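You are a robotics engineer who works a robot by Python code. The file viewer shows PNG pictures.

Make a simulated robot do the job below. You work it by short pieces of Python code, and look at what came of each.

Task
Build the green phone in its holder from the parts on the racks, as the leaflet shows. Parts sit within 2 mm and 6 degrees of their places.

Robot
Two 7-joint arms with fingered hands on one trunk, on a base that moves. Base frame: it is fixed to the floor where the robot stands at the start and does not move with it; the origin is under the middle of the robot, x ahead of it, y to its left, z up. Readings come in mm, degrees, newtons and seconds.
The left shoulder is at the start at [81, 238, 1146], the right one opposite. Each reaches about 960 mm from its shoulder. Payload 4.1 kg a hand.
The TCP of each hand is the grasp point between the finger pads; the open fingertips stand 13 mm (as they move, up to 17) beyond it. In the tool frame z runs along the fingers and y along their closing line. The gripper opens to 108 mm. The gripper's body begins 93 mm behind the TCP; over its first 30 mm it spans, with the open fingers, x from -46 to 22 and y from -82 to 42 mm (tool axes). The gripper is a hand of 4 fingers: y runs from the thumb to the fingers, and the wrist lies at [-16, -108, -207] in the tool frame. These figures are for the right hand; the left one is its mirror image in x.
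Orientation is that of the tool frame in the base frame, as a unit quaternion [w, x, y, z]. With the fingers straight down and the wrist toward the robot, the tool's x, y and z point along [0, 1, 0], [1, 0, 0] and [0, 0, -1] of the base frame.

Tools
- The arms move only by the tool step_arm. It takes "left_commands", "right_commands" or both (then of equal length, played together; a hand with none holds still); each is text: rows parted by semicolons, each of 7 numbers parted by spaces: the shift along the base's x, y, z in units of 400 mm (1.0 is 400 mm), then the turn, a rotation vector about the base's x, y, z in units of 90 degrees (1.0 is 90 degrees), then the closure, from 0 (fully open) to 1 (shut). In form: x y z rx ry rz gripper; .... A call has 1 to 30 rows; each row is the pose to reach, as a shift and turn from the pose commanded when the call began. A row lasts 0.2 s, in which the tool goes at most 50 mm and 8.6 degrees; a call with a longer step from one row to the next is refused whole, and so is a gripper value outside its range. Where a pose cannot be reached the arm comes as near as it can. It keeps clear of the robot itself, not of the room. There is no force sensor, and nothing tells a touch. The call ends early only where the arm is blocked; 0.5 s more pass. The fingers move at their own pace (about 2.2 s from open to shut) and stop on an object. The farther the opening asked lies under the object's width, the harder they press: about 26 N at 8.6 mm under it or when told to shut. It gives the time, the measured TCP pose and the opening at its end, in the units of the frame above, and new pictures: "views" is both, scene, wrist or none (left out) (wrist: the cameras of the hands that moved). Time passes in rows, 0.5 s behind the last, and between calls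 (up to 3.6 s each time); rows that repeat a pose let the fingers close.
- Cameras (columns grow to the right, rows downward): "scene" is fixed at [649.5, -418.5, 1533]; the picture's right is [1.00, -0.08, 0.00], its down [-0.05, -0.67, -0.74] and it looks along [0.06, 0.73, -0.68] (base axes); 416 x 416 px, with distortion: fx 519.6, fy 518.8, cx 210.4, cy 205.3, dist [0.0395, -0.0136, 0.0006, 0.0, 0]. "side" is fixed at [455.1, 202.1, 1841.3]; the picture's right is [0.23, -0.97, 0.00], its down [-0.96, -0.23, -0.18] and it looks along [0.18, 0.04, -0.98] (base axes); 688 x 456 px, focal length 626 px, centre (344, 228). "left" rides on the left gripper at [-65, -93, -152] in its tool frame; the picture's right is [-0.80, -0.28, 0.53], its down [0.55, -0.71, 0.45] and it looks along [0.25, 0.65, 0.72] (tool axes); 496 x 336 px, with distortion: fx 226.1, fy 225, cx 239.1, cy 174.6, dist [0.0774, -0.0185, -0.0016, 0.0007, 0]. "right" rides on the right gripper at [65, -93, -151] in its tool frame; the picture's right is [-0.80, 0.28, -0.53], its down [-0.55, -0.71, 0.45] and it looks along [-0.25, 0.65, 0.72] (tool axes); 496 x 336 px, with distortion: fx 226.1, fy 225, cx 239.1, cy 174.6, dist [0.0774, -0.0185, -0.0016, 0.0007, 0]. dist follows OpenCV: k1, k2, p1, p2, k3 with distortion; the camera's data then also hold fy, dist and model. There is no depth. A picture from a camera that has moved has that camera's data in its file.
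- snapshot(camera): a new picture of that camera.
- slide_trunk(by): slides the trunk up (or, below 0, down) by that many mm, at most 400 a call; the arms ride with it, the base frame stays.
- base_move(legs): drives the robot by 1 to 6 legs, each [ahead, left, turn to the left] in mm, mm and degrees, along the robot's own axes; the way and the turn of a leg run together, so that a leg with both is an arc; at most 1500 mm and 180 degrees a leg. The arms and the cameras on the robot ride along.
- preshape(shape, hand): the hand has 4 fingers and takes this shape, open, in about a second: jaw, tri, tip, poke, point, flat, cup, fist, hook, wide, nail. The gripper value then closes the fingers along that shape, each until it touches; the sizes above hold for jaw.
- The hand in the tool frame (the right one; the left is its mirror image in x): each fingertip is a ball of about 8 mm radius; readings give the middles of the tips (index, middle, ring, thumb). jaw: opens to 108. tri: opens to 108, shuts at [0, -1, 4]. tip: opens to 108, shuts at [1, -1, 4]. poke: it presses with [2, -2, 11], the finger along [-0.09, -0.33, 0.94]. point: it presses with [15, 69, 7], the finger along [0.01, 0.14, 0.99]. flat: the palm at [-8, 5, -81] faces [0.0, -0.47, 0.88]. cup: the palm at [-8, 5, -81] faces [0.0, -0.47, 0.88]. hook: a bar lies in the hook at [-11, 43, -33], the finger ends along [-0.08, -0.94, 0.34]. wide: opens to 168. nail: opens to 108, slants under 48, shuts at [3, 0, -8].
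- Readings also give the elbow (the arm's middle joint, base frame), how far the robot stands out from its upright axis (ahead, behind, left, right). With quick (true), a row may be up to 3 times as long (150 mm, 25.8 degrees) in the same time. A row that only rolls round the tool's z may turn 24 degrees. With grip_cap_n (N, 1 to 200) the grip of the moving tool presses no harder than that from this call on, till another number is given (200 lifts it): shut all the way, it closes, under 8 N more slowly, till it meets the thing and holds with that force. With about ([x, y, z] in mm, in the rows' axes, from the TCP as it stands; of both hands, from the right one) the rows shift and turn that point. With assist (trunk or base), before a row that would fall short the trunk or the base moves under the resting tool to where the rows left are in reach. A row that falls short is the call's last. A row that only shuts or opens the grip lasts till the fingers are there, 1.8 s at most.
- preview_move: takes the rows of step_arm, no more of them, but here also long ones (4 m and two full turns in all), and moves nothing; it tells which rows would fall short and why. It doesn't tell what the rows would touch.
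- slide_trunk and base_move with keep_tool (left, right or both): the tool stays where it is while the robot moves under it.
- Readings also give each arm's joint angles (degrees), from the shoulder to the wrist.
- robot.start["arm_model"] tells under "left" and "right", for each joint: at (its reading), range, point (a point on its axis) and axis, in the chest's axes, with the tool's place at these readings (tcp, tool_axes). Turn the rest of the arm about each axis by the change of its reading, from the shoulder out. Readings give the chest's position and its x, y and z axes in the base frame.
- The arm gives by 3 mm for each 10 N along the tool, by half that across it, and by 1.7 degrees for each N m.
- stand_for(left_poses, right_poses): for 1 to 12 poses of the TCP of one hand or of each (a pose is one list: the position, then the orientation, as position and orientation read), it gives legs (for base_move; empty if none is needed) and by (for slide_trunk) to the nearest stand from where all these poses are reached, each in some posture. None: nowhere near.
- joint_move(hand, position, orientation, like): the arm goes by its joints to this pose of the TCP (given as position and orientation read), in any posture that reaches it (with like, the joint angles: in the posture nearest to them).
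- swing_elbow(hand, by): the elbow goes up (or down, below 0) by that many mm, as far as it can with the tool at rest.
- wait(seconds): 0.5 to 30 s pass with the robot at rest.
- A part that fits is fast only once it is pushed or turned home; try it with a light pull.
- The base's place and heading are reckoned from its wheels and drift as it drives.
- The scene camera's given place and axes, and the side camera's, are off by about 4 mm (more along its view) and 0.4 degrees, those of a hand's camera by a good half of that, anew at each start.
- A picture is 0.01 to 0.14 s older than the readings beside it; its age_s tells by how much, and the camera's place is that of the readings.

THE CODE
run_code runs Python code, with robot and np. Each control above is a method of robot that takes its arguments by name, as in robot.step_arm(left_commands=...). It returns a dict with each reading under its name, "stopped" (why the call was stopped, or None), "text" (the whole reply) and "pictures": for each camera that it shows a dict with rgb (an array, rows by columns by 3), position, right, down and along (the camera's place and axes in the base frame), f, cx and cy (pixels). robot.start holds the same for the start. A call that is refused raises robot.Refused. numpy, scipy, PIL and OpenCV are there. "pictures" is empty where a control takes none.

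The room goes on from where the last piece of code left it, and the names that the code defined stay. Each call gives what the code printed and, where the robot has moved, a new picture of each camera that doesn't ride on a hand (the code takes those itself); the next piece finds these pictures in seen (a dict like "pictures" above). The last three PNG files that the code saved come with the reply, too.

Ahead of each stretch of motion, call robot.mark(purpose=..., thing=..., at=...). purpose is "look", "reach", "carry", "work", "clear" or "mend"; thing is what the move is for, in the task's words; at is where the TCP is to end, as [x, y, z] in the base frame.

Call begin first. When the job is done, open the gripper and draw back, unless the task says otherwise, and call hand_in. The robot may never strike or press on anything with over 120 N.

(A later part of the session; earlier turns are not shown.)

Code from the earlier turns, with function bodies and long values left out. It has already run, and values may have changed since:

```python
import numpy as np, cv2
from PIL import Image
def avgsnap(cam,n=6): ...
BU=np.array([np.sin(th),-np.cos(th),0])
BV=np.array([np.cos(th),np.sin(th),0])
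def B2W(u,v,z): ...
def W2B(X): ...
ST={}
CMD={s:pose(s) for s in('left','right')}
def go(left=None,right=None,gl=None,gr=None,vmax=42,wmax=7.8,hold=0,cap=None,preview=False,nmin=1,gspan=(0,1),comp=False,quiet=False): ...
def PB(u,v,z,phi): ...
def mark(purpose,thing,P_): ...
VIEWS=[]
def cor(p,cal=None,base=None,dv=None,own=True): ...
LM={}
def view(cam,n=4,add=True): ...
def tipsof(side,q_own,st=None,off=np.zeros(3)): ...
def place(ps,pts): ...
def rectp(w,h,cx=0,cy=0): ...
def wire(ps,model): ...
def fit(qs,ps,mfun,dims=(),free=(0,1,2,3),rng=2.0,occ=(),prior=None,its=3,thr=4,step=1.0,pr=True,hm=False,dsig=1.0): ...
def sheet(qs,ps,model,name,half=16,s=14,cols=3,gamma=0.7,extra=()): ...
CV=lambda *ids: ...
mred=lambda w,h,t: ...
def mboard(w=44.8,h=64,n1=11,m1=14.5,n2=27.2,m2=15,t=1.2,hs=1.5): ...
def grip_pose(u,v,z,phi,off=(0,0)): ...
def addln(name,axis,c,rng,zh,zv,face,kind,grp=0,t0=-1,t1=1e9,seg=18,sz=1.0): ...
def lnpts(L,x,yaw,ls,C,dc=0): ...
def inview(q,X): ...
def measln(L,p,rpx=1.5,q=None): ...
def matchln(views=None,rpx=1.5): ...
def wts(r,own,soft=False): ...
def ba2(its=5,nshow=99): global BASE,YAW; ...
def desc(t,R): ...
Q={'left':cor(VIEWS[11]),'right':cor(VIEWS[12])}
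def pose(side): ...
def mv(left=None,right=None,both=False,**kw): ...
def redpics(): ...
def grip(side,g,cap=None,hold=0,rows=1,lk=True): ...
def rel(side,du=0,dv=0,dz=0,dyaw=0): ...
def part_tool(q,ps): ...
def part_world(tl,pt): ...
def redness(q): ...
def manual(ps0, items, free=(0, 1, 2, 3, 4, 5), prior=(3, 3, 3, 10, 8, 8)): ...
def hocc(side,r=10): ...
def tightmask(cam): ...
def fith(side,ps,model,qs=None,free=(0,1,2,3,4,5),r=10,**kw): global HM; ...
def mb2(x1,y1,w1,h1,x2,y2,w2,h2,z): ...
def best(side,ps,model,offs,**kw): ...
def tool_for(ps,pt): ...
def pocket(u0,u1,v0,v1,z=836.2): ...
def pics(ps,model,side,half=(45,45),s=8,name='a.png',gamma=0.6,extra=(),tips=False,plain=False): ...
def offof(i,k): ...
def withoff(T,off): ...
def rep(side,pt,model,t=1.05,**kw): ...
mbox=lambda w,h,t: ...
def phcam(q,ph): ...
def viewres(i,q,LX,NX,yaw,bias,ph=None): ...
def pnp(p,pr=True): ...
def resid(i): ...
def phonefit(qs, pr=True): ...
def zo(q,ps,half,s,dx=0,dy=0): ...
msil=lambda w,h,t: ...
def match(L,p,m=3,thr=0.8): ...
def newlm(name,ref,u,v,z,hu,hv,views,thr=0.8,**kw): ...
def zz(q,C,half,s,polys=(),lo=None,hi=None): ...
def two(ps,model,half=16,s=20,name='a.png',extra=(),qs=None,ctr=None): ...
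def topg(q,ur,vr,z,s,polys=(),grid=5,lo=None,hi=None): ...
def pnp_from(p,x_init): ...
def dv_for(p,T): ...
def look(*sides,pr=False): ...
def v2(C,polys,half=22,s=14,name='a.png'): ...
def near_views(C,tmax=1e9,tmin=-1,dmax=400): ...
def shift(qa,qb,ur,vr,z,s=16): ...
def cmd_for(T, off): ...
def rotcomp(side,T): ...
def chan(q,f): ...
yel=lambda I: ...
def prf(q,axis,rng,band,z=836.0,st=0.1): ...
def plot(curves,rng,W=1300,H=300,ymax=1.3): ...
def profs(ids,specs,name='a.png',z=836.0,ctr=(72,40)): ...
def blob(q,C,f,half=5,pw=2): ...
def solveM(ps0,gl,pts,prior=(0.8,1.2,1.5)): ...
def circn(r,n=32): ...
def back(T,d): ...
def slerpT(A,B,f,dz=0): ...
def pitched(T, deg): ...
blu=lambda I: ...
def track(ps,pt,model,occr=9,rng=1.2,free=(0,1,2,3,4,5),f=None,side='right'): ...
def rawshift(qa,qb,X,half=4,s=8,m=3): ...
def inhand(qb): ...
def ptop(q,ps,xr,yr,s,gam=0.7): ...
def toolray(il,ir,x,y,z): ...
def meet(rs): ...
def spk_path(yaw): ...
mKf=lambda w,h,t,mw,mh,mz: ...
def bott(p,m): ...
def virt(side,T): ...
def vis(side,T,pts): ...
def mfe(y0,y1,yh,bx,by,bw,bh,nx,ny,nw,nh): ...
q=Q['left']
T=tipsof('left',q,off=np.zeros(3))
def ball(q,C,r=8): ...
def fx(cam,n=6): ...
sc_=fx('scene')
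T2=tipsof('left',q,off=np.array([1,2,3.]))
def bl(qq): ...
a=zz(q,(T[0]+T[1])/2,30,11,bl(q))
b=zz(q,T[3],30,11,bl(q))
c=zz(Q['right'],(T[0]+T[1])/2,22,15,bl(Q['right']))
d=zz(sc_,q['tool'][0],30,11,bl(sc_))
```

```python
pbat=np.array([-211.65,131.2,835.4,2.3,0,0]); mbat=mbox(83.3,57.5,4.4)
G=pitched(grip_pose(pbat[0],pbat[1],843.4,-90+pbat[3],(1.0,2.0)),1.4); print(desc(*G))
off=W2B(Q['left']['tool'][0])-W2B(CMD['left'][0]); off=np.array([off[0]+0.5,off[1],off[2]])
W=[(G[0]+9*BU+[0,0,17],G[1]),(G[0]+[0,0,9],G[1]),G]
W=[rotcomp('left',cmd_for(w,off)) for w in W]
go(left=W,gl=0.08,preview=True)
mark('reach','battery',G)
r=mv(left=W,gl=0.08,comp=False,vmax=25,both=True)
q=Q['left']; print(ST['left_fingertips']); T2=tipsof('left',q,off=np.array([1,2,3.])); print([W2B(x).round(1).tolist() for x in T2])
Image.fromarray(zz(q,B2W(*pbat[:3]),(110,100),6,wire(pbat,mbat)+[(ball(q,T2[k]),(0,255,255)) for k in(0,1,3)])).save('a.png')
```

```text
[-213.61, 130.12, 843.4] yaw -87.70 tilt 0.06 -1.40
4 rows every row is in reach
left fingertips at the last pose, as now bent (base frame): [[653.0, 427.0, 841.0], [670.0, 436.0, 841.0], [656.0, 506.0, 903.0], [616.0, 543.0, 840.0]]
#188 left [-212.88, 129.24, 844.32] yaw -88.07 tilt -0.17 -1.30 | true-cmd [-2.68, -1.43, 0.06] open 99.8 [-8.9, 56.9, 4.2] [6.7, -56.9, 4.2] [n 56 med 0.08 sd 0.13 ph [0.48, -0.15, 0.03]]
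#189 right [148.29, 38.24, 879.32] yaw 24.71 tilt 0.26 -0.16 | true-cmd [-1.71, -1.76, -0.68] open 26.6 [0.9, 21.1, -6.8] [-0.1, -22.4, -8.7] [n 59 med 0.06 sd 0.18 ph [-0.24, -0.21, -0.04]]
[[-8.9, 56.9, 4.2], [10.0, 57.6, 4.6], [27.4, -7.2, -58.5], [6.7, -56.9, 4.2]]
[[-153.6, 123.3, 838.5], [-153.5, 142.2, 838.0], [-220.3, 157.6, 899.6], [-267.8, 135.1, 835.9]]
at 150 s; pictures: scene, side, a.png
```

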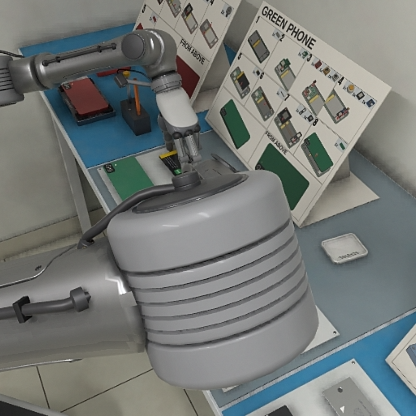

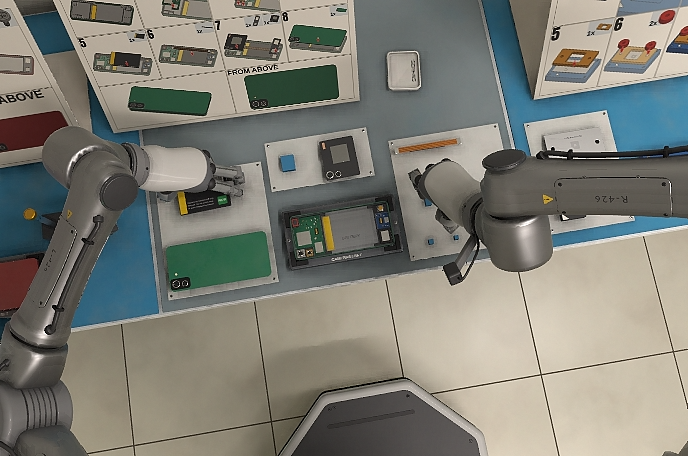

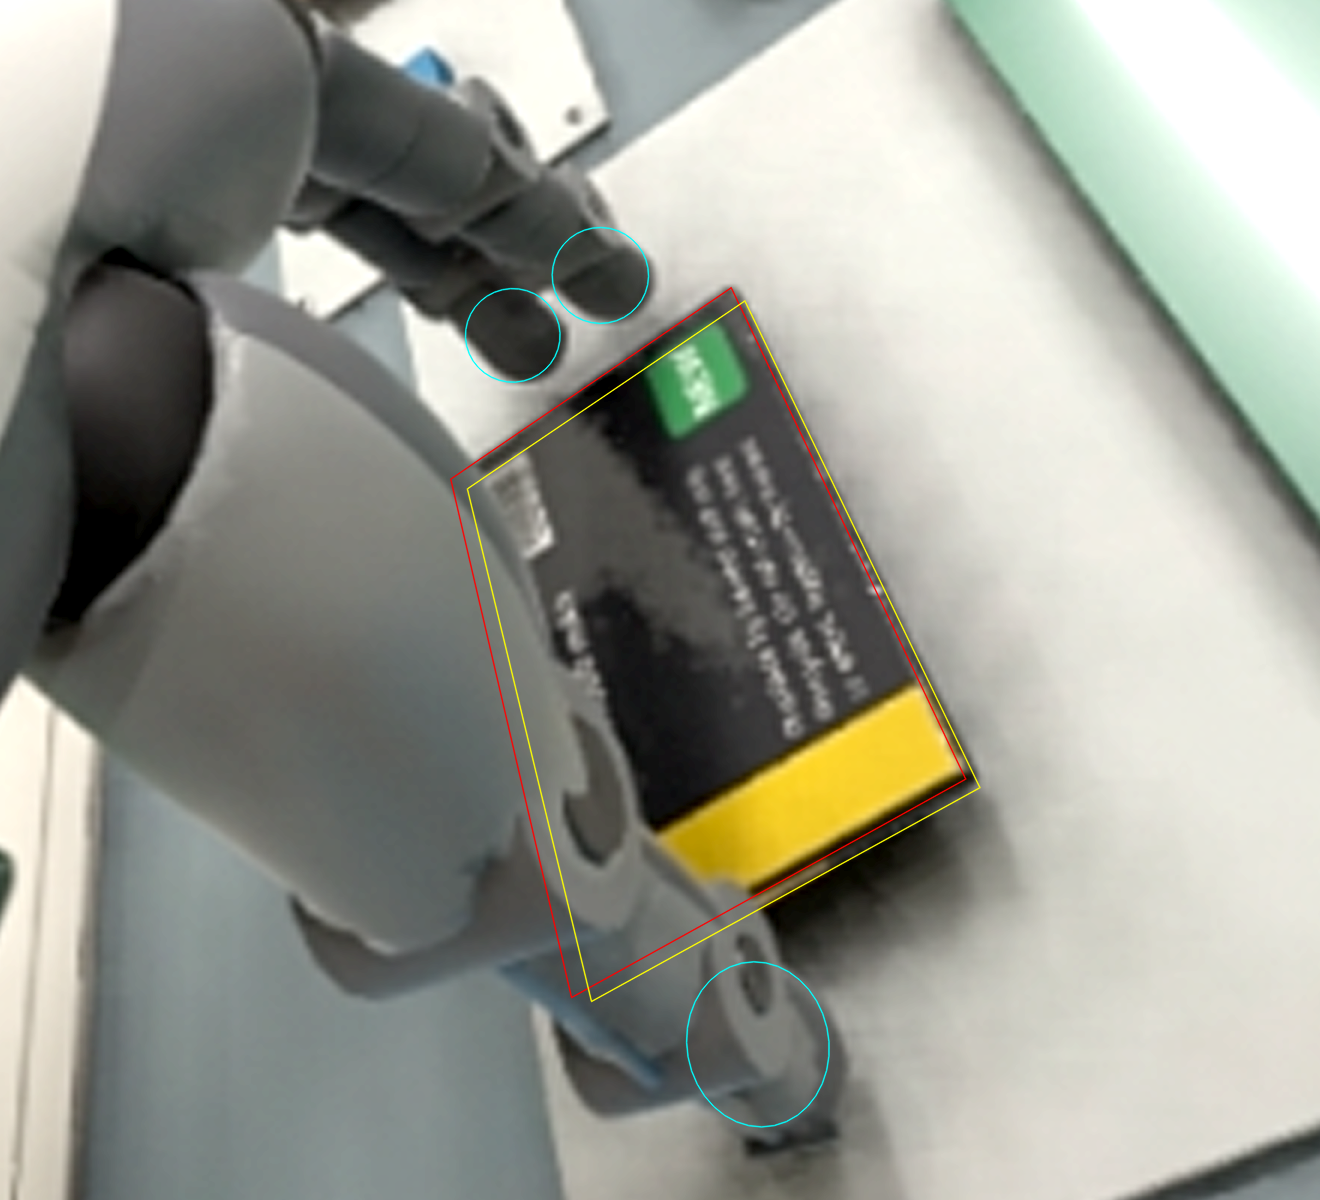

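```python
for n in('bar','logo','byF','byN'): LM[n]['t1']=ST['clock']+0.05
p,R=rel('left',du=-0.9); T1=pitched((p,R),-0.7)
r=go(left=[T1],gl=0.17,quiet=True,cap=10,nmin=1)
r=grip('left',0.36,cap=10,hold=1)
q=Q['left']; print(ST['left_fingertips']); T2=tipsof('left',q,off=np.array([1,2,3.])); print([W2B(x).round(1).tolist() for x in T2])
# battery model with printed marks, about the box centre
dy=0.62
mbf=[(rectp(83.3,57.5),-4.4,0),(rectp(11.2,56.6,-35.35,dy-0.6),0,0),(rectp(14.9,14.1,29.9,-17.8+dy),0,0),(rectp(19,11.3,28.2,18.66+dy),0,0)]
Image.fromarray(zz(q,B2W(*pbat[:3]),(110,100),6,wire(pbat,mbf)+[(ball(q,T2[k]),(0,255,255)) for k in(0,1,3)])).save('a.png')
```

```text
#190 left [-213.74, 128.95, 844.51] yaw -87.62 tilt 0.02 -0.75 | true-cmd [-2.63, -1.72, 0.25] open 81.1 [-9.3, 46.9, 4.0] [4.5, -48.9, 3.1] [n 55 med 0.08 sd 0.13 ph [0.46, -0.15, 0.04]]
#191 right [148.04, 38.16, 879.36] yaw 24.73 tilt 0.26 -0.15 | true-cmd [-1.96, -1.84, -0.64] open 26.6 [0.9, 21.1, -6.8] [-0.1, -22.4, -8.7] [n 61 med 0.06 sd 0.18 ph [-0.29, -0.26, -0.01]]
[[-9.3, 46.9, 4.0], [10.6, 47.9, 3.9], [26.8, -6.8, -61.4], [4.5, -48.9, 3.1]]
[[-164.4, 122.7, 838.2], [-164.3, 142.6, 838.3], [-220.5, 156.5, 902.8], [-260.7, 132.5, 837.8]]
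at 152 s; pictures: scene, side, a.png
```

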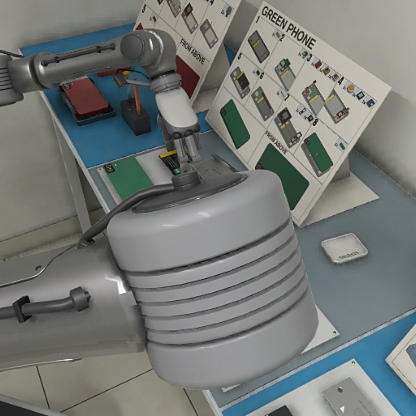

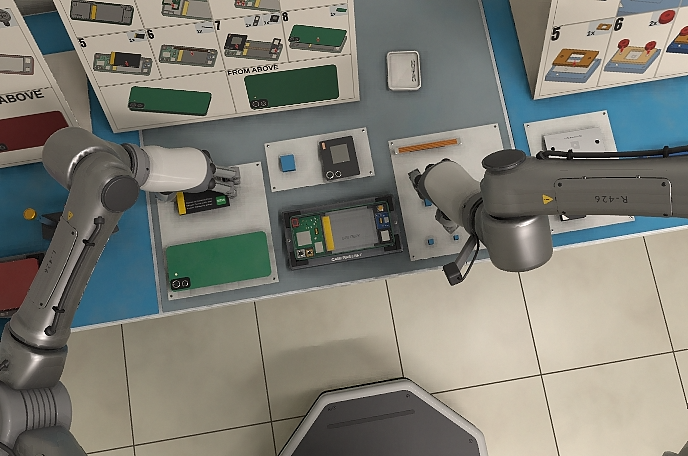

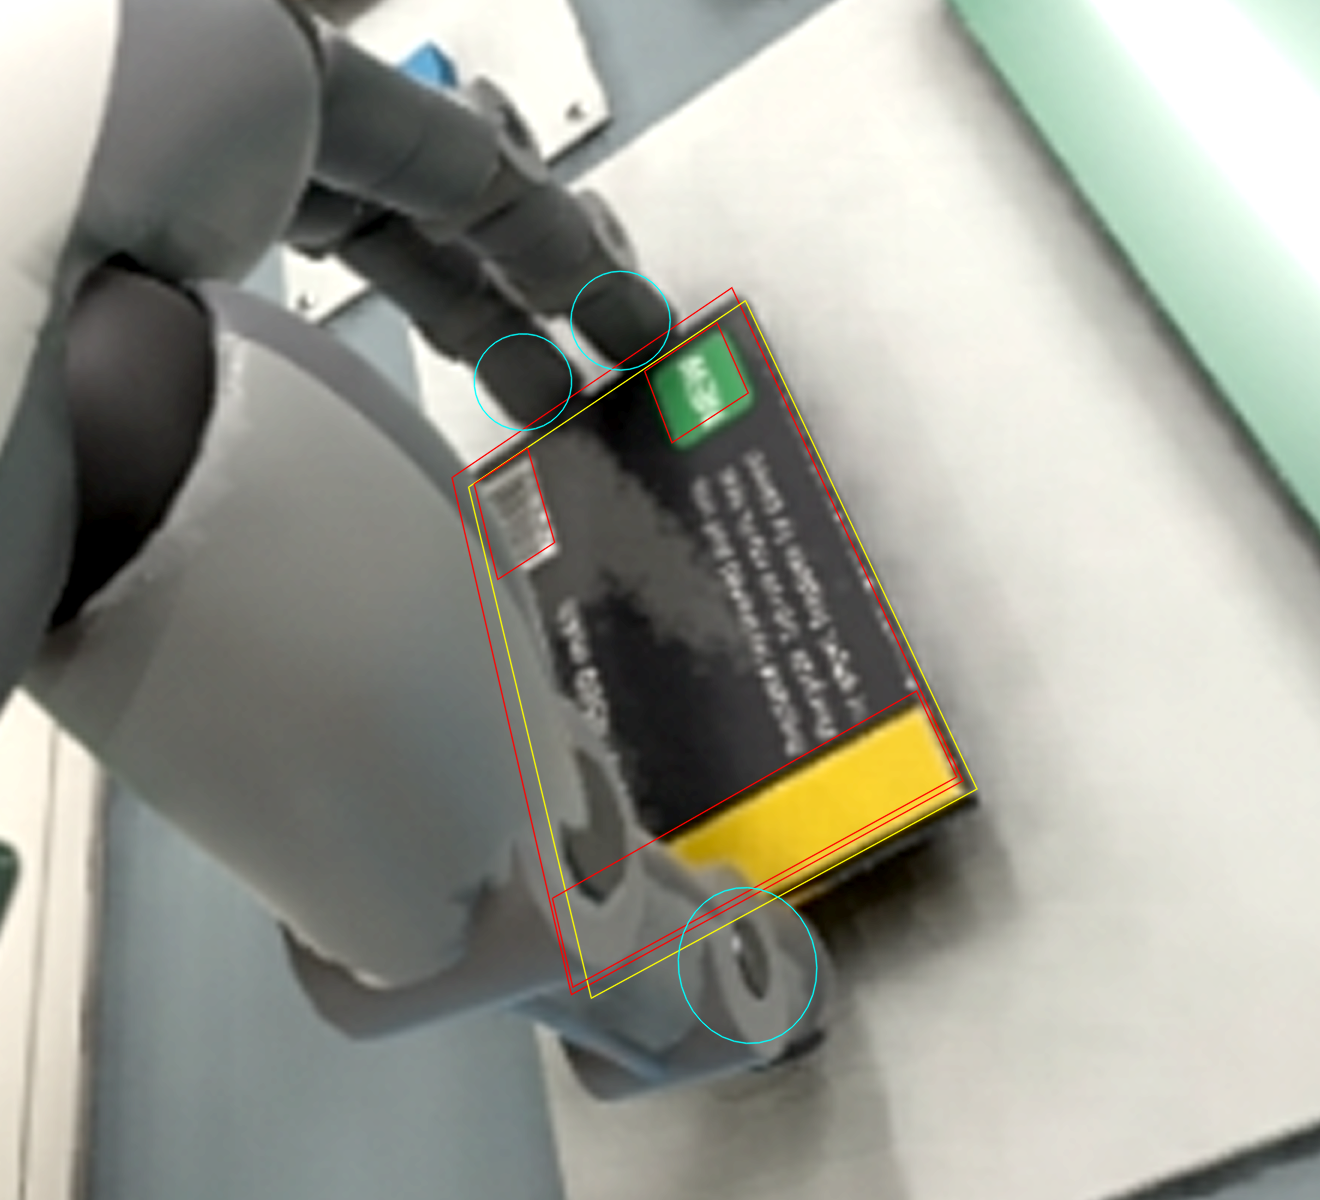

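```python
def hocc_tri(side='left',r=10):
    t,R=Q[side]['tool']; T=tipsof(side,Q[side],off=np.array([0,0,3.]))
    o=[]
    for k in(0,1): o+=[(T[k],r),(T[k]+R@[0,4,-14],r+1),(T[k]+R@[0,5,-30],r+2)]
    o+=[(T[3],r+1),(T[3]+R@[0,-2,-16],r+3),(T[3]+R@[0,0,-32],r+5)]
    return o
def fitb(p0,qs,free=(0,1,2,3,4,5),rng=1.5,prior=(2,2,1,3,3,3),model=None):
    return fit(qs,p0,lambda:(model or mbf),free=free,rng=rng,occ=hocc_tri(),hm=True,prior=prior)[0]
p0=pbat+[-2,0,0,0,0,0]
p1=fitb(p0,[Q['left']],free=(0,1,3),rng=2); p1=fitb(p1,[Q['left']],free=(0,1,3),rng=1)
ptb=part_tool(Q['left'],p1); print(ptb[0].round(2))
mark('carry','battery',PB(17,31.9,852,-90))
r=mv(left=[rel('left',dz=6),rel('left',du=4,dv=-2,dz=24)],comp=False,vmax=12)
pp=part_world(Q['left']['tool'],ptb); print('pred',pp.round(2))
p2=fitb(pp,[Q['left']]); print(ST['left_fingertips'])
Image.fromarray(zz(Q['left'],B2W(*p2[:3]),(110,100),6,wire(p2,mbf))).save('a.png')
```

```text
pose [-213.35, 130.92, 835.4, 1.85, 0.0, 0.0] dims [] sd [0.04, 0.03, 0.06] | n,med px [(190, 192, 0.08)]
pose [-213.35, 130.93, 835.4, 1.86, 0.0, 0.0] dims [] sd [0.04, 0.03, 0.06] | n,med px [(190, 190, 0.12)]
[2.  0.3 9.1]
#192 left [-208.55, 127.45, 868.63] yaw -87.63 tilt 0.04 -0.73 | true-cmd [-1.44, -1.22, 0.36] open 79.6 [-8.7, 46.5, 4.5] [4.5, -48.9, 3.1] [n 63 med 0.07 sd 0.14 ph [0.06, -0.15, 0.03]]
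pred [-208.2  129.4  859.5    1.9    0.     0. ]
pose [-207.43, 129.95, 857.42, 1.43, 0.43, -2.34] dims [] sd [0.31, 0.16, 0.62, 0.11, 0.62, 0.41] | n,med px [(192, 198, 0.12)]
[[-8.7, 46.5, 4.5], [9.1, 46.8, 3.8], [27.0, -4.1, -70.9], [4.5, -48.9, 3.1]]
at 153 s; pictures: scene, side, a.png
```

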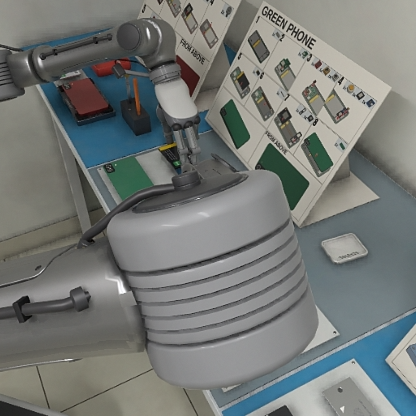

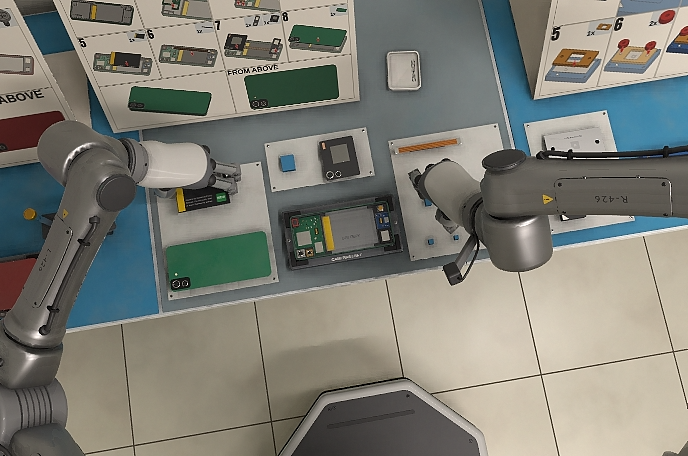

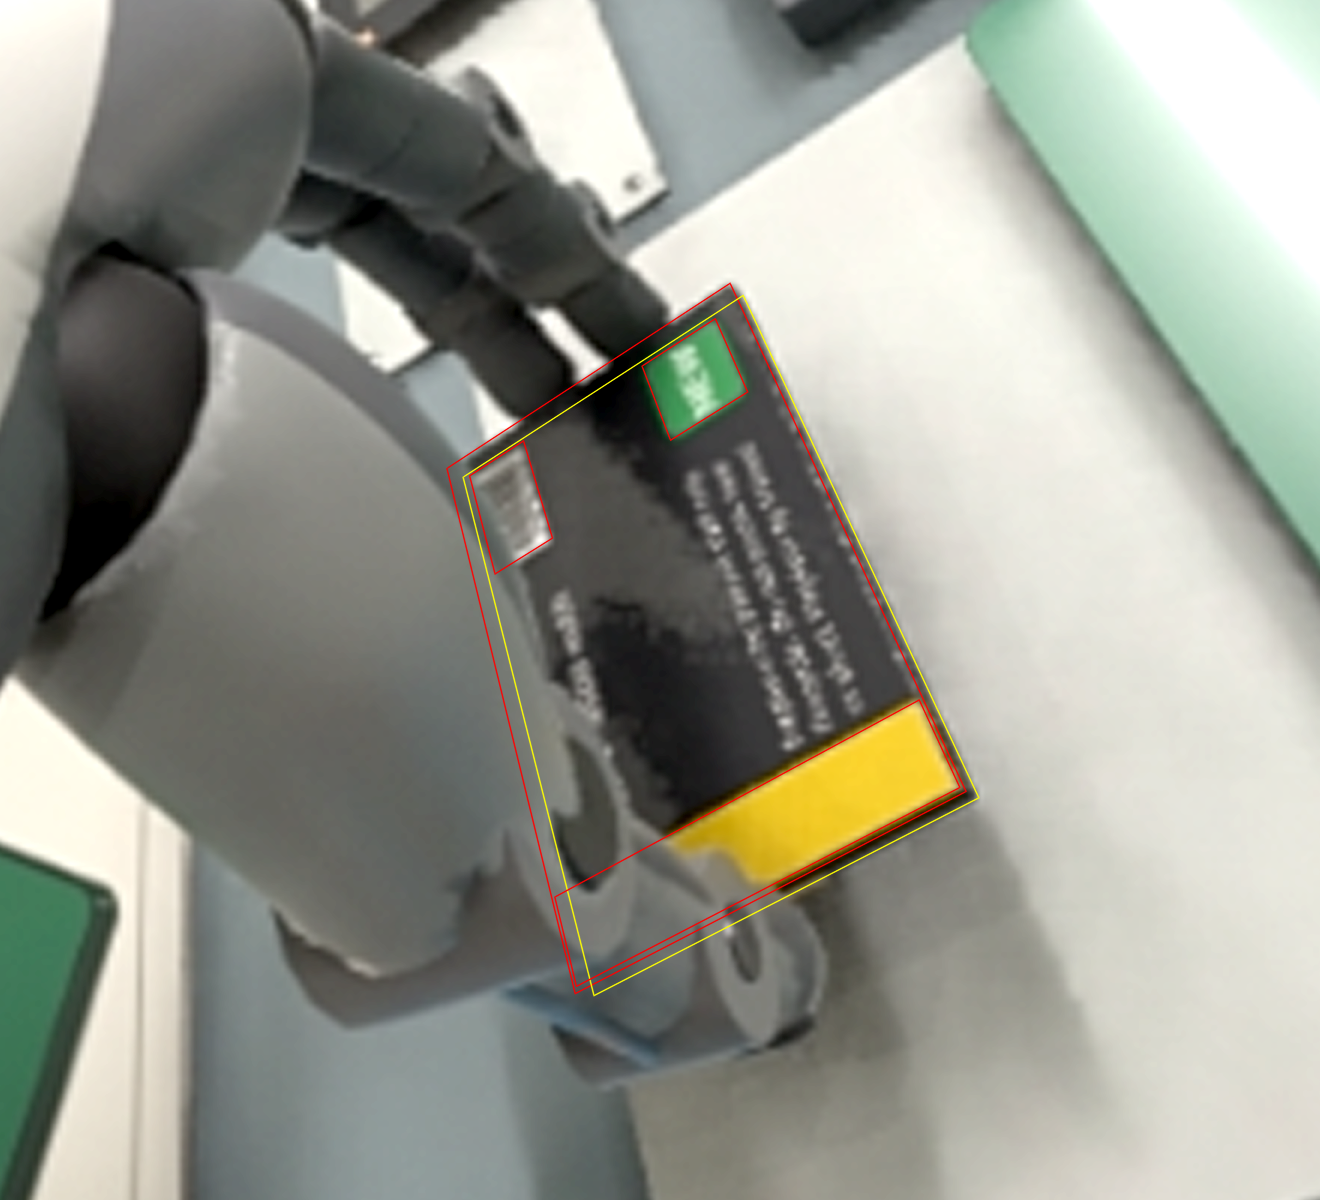

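```python
qa=cor(VIEWS[190]); qb=Q['left']
for nm,x in(('NEW',(29.9,-17.2,0)),('bar',(22,14,0)),('yelcorner',(-29.7,-28,0)),('yel2',(-41,-28,0)),('txt',(-20,-15,0)),('txt2',(10,-15,0)),('cornerNR',(41.6,-28.7,0))):
    print(nm,rawshift(qa,qb,place(p1,[x])[0],half=7,m=4))
sd_=fx('side'); sc_=fx('scene')
a=zz(sc_,B2W(*p2[:3]),30,11,wire(pp,mbf)); b=zz(sd_,B2W(*p2[:3]),30,11,wire(pp,mbf))
c=zz(sc_,B2W(*p2[:3]),30,11,wire(p2,mbf)); d=zz(sd_,B2W(*p2[:3]),30,11,wire(p2,mbf))
Image.fromarray(np.vstack([np.hstack([a,b]),np.hstack([c,d])])).save('a.png')
```

```text
NEW [np.float64(0.0), np.float64(0.25), 0.99]
bar [np.float64(0.125), np.float64(0.25), 0.99]
yelcorner [np.float64(0.5), np.float64(1.0), 0.95]
yel2 [np.float64(0.5), np.float64(0.875), 0.96]
txt [np.float64(0.875), np.float64(1.0), 0.85]
txt2 [np.float64(0.25), np.float64(0.5), 0.93]
cornerNR [np.float64(0.0), np.float64(0.25), 0.99]
at 153 s; pictures: a.png
```

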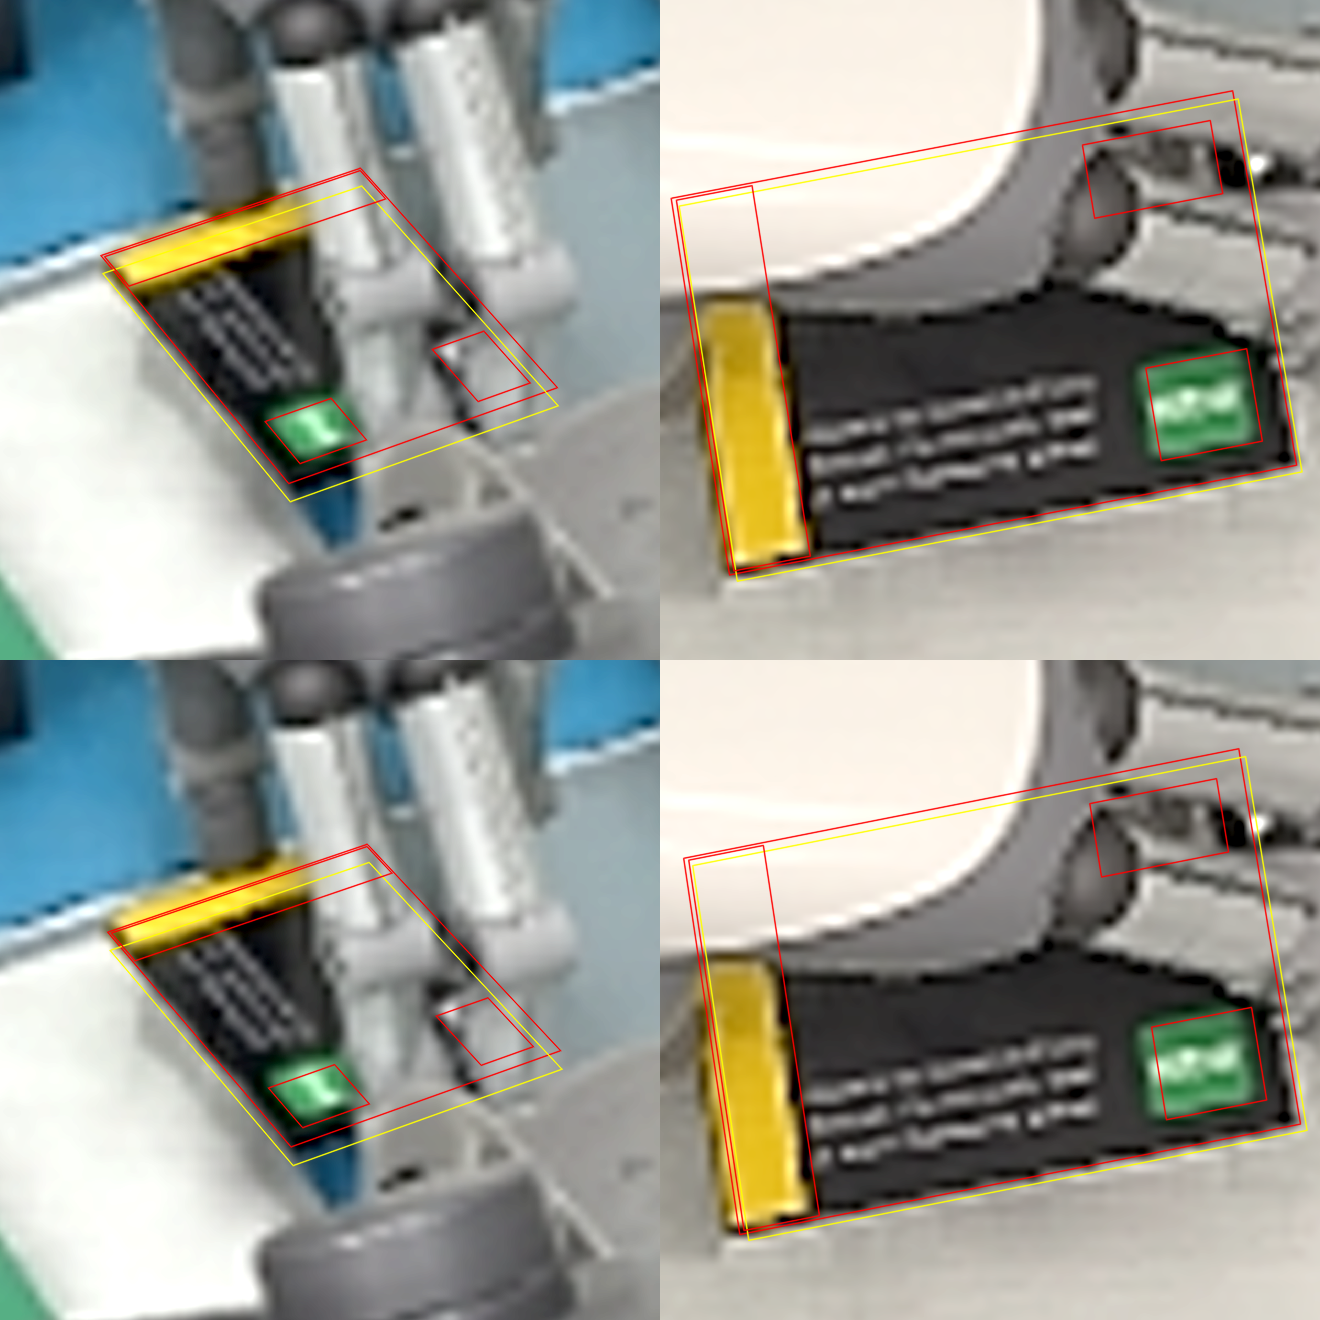

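```python
TGT=np.array([17.0,31.9,850.5,0.3,0,0])
pm=pp+[-0.4,0,-0.5,-0.2,0,0]; ptb=part_tool(Q['left'],pm)
H=tool_for(TGT,ptb); print(desc(*H))
off=np.array([-3.0,-1.0,-0.3])
A=Q['left']['tool']
W=[slerpT(A,H,0.5,8),(H[0]-10*BU+4*BV+[0,0,10],H[1]),(H[0]+[0,0,5],H[1]),H]
W=[rotcomp('left',cmd_for(w,off)) for w in W]
go(left=W,vmax=32,preview=True)
mark('carry','battery',tool_for(TGT-[0,0,5,0,0,0],ptb))
r=mv(left=W,comp=False,vmax=32,both=True)
pp=part_world(Q['left']['tool'],ptb); print('pred',pp.round(2))
p3=fitb(pp,[Q['left'],Q['right']]); print(ST['left_fingertips'])
Image.fromarray(np.hstack([zz(Q['left'],B2W(*p3[:3]),(80,90),5,wire(p3,mbf)),zz(Q['right'],B2W(*p3[:3]),(70,75),6,wire(p3,mbf))])).save('a.png')
```

```text
[16.97, 29.93, 860.11] yaw -88.98 tilt 0.00 -0.75
11 rows every row is in reach
left fingertips at the last pose, as now bent (base frame): [[644.0, 189.0, 856.0], [661.0, 196.0, 856.0], [656.0, 251.0, 931.0], [619.0, 281.0, 856.0]]
#193 left [17.15, 29.15, 859.04] yaw -89.09 tilt -0.05 -0.52 | true-cmd [-2.82, -1.78, -1.37] open 69.8 [-8.1, 41.6, 4.0] [5.2, -42.5, 3.1] [n 26 med 0.06 sd 0.21 ph [-0.18, -0.15, -0.03]]
#194 right [147.91, 38.16, 879.55] yaw 24.73 tilt 0.24 -0.17 | true-cmd [-2.09, -1.84, -0.45] open 26.6 [0.9, 21.1, -6.8] [-0.1, -22.4, -8.7] [n 33 med 0.07 sd 0.24 ph [-0.33, -0.77, -0.15]]
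pred [ 17.1  31.1 849.4   0.2  -0.1   0.2]
pose [16.55, 30.16, 850.61, -1.6, 3.28, -0.04] dims [] sd [0.14, 0.09, 0.09, 0.14, 0.24, 0.35] | n,med px [(193, 46, 0.38), (194, 136, 0.27)]
[[-8.1, 41.6, 4.0], [8.7, 41.6, 4.0], [26.4, -7.7, -59.1], [5.2, -42.5, 3.1]]
at 156 s; pictures: scene, side, a.png
```

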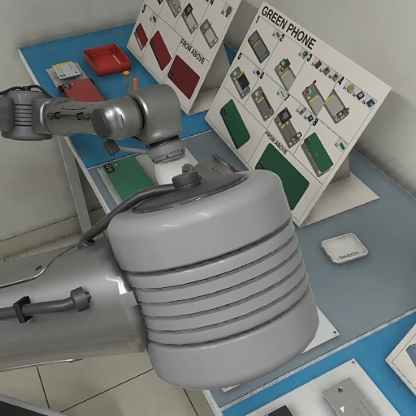

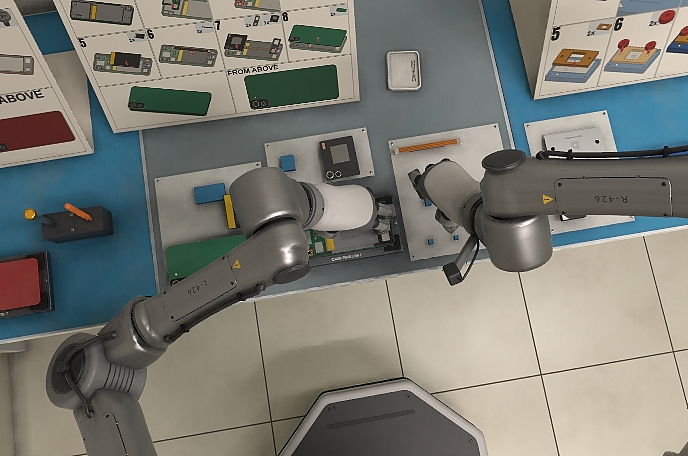

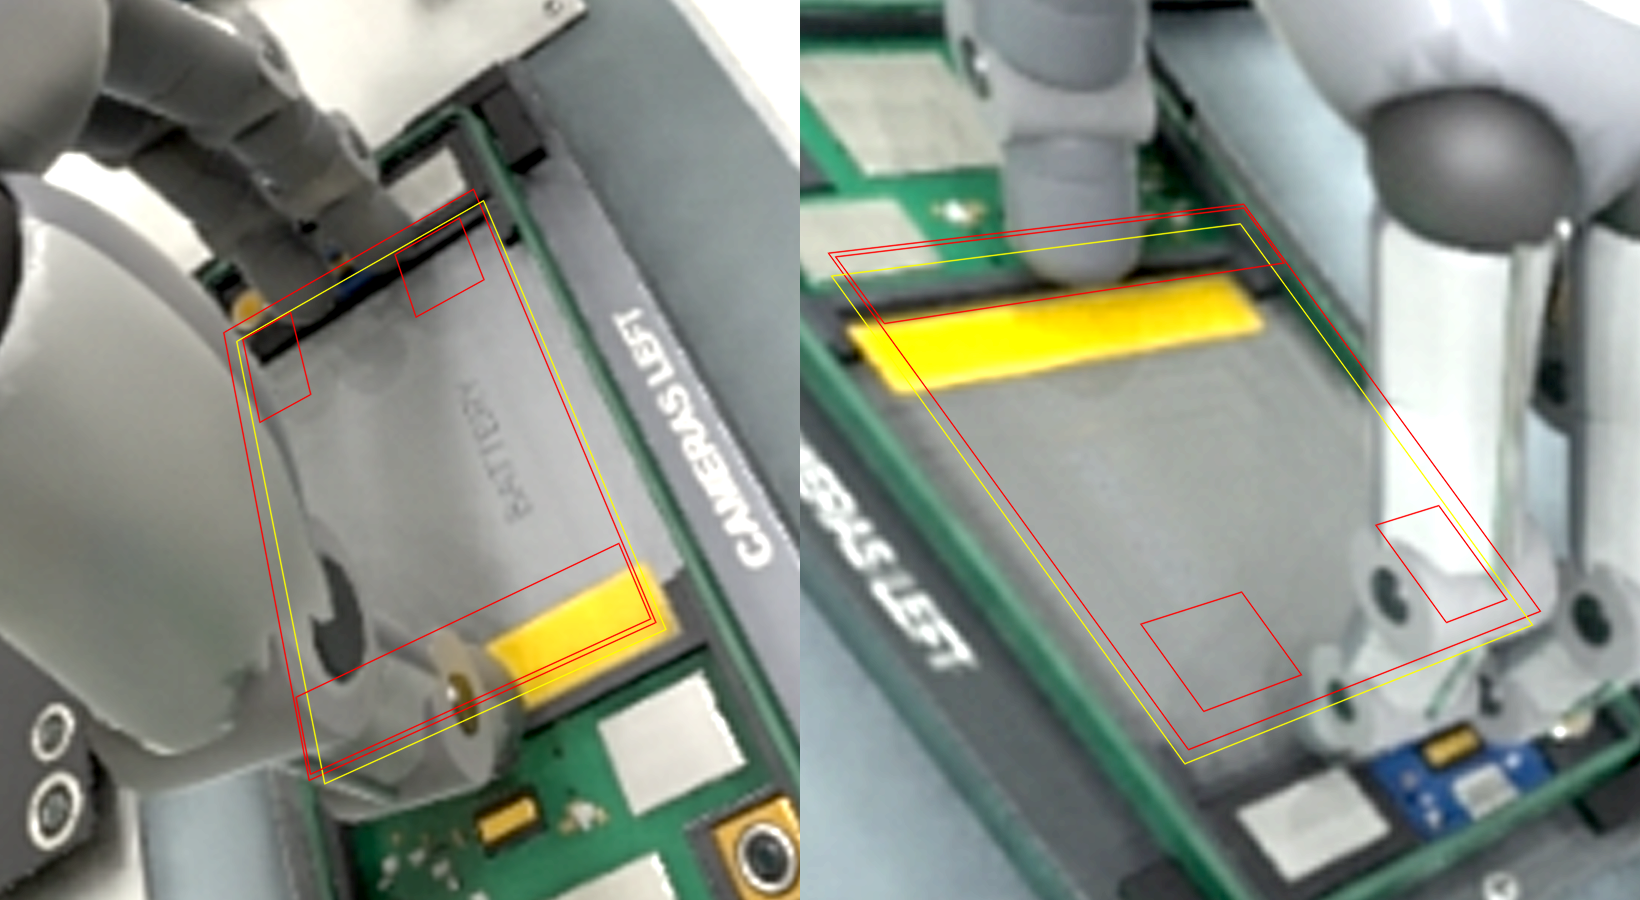

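```python
sd_=fx('side',10); sc_=fx('scene',10)
Image.fromarray(np.hstack([topg(sd_,(-300,-100),(-30,180),827,4,grid=20),topg(sc_,(-300,-100),(-30,180),827,4,grid=20)])).save('a.png')
Image.fromarray(np.vstack([Q['left']['rgb'],Q['right']['rgb']])).resize((992,1344),Image.BICUBIC).save('b.png')
print(ST['left_joint angles'],ST['left_elbow'])
```

```text
[49.1, 32.9, -43.3, 115.4, 74.1, -77.5, -14.3] [321.4, 528.7, 955.3]
at 156 s; pictures: a.png, b.png
```

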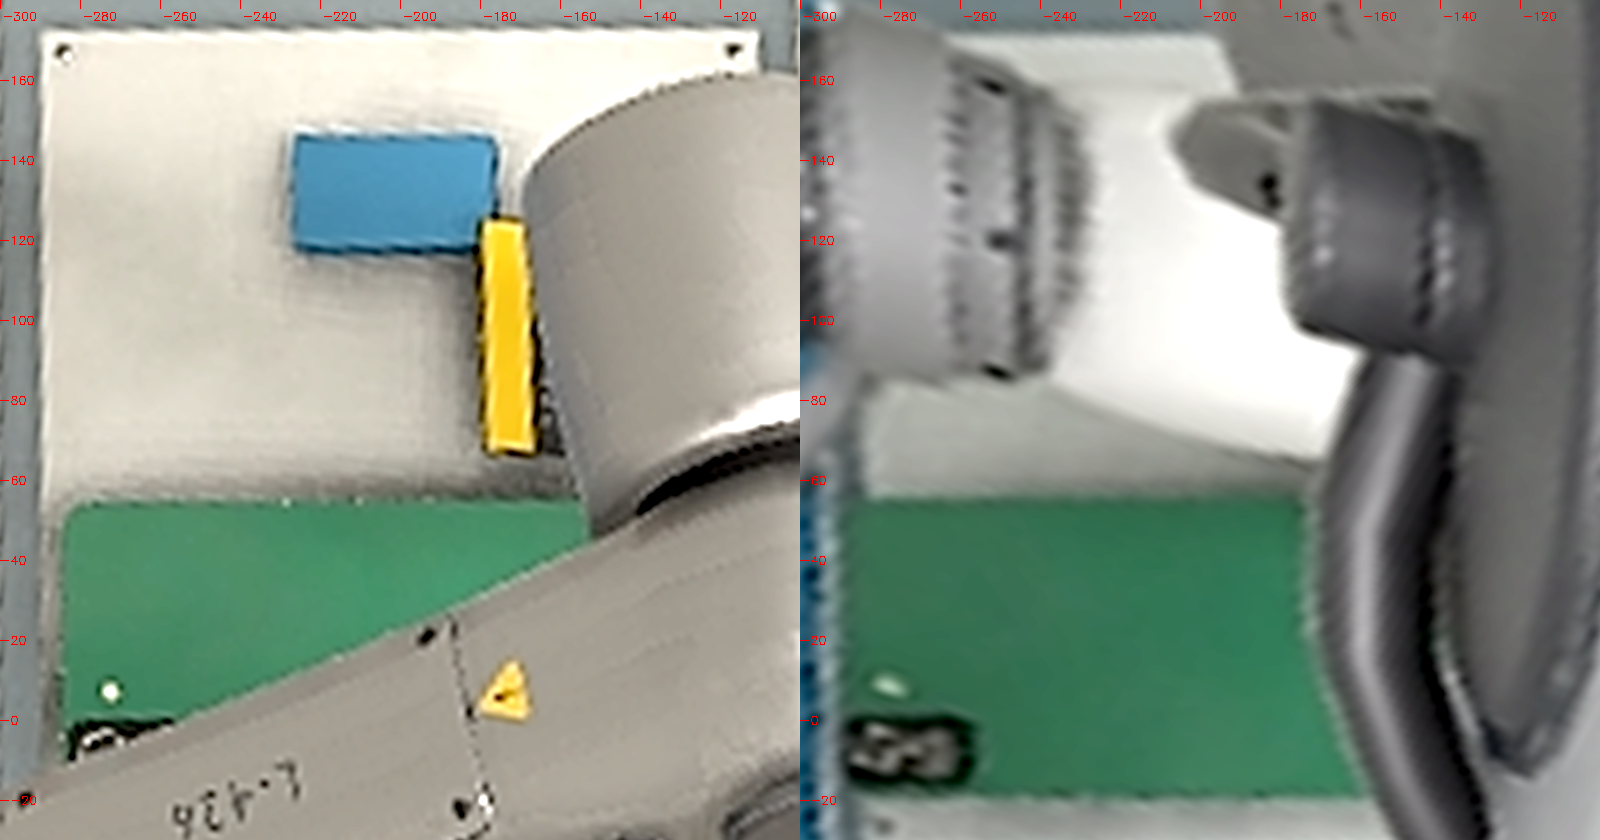

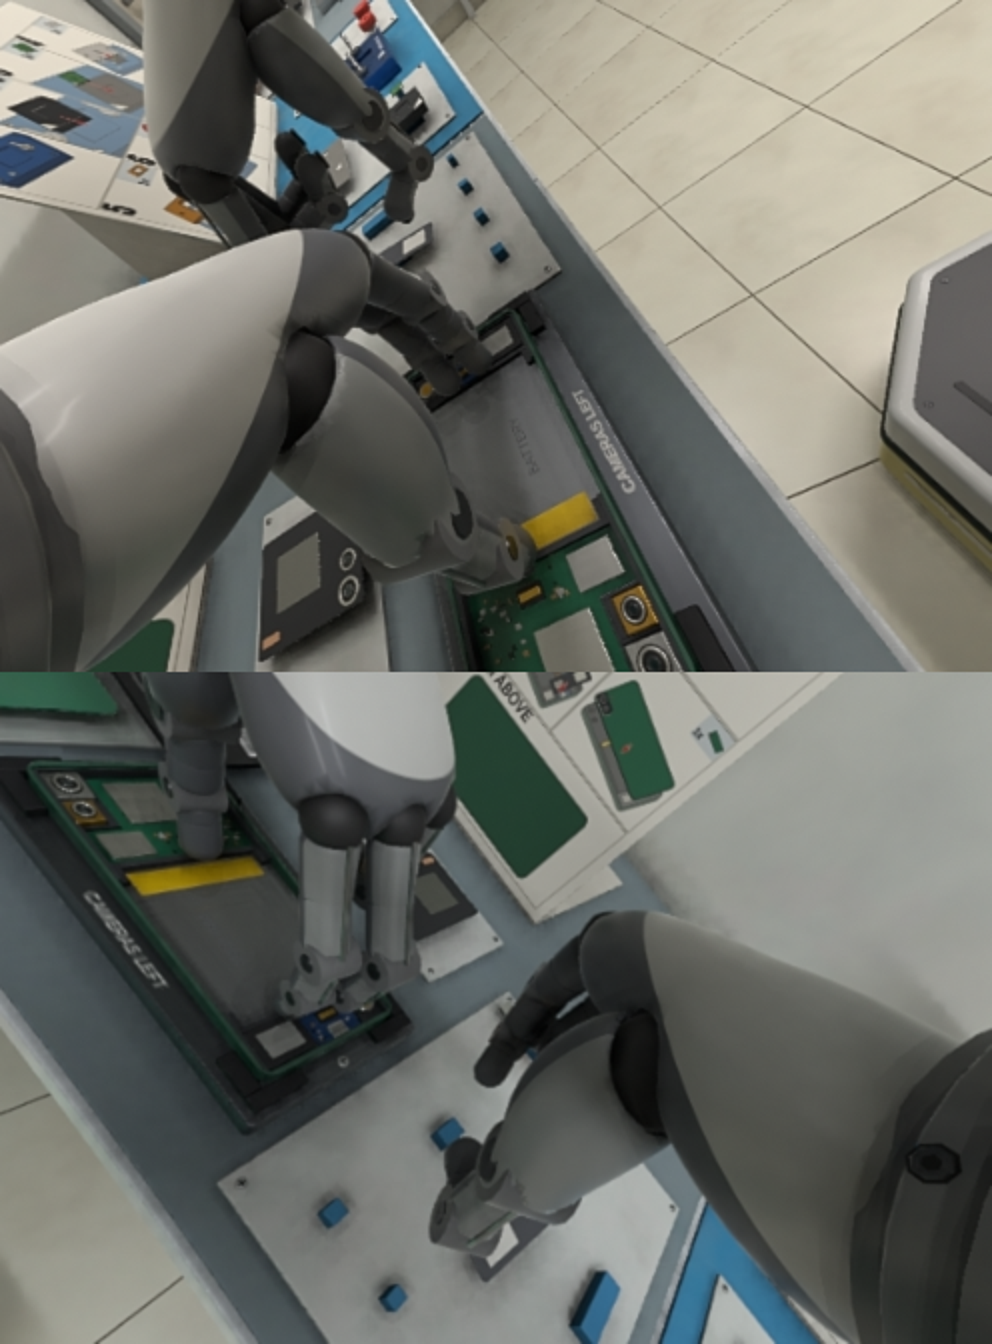

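```python
q=Q['left']; qr=Q['right']; T=tipsof('left',q,off=np.zeros(3)); T2=tipsof('left',q,off=np.array([0,0,3.]))
def bl(qq): return [(ball(qq,T[k]),(255,0,0)) for k in(0,1,3)]+[(ball(qq,T2[k]),(0,255,255)) for k in(0,1,3)]
a=zz(q,(T[0]+T[1])/2,30,11,bl(q)); b=zz(q,T[3],30,11,bl(q))
c=zz(qr,(T[0]+T[1])/2,30,11,bl(qr)); d=zz(qr,T[3],30,11,bl(qr))
Image.fromarray(np.vstack([np.hstack([a,b]),np.hstack([c,d])])).save('a.png')
Image.fromarray(zz(qr,np.array([85.,25]),(50,28),13)).save('b.png')
```

```text
Traceback (most recent call last):
  File "code193", line 6, in <module>
    Image.fromarray(zz(qr,np.array([85.,25]),(50,28),13)).save('b.png')
                    ~~^^^^^^^^^^^^^^^^^^^^^^^^^^^^^^^^^^
  File "code86", line 6, in zz
    c=proj(q,C)[0]; hx,hy=(half,half) if np.isscalar(half) else half
      ~~~~^^^^^
  File "code3", line 11, in proj
    Y=(X-p['position'])@Rc(p).T
       ~^~~~~~~~~~~~~~
ValueError: operands could not be broadcast together with shapes (1,2) (3,)
at 156 s; pictures: a.png
```

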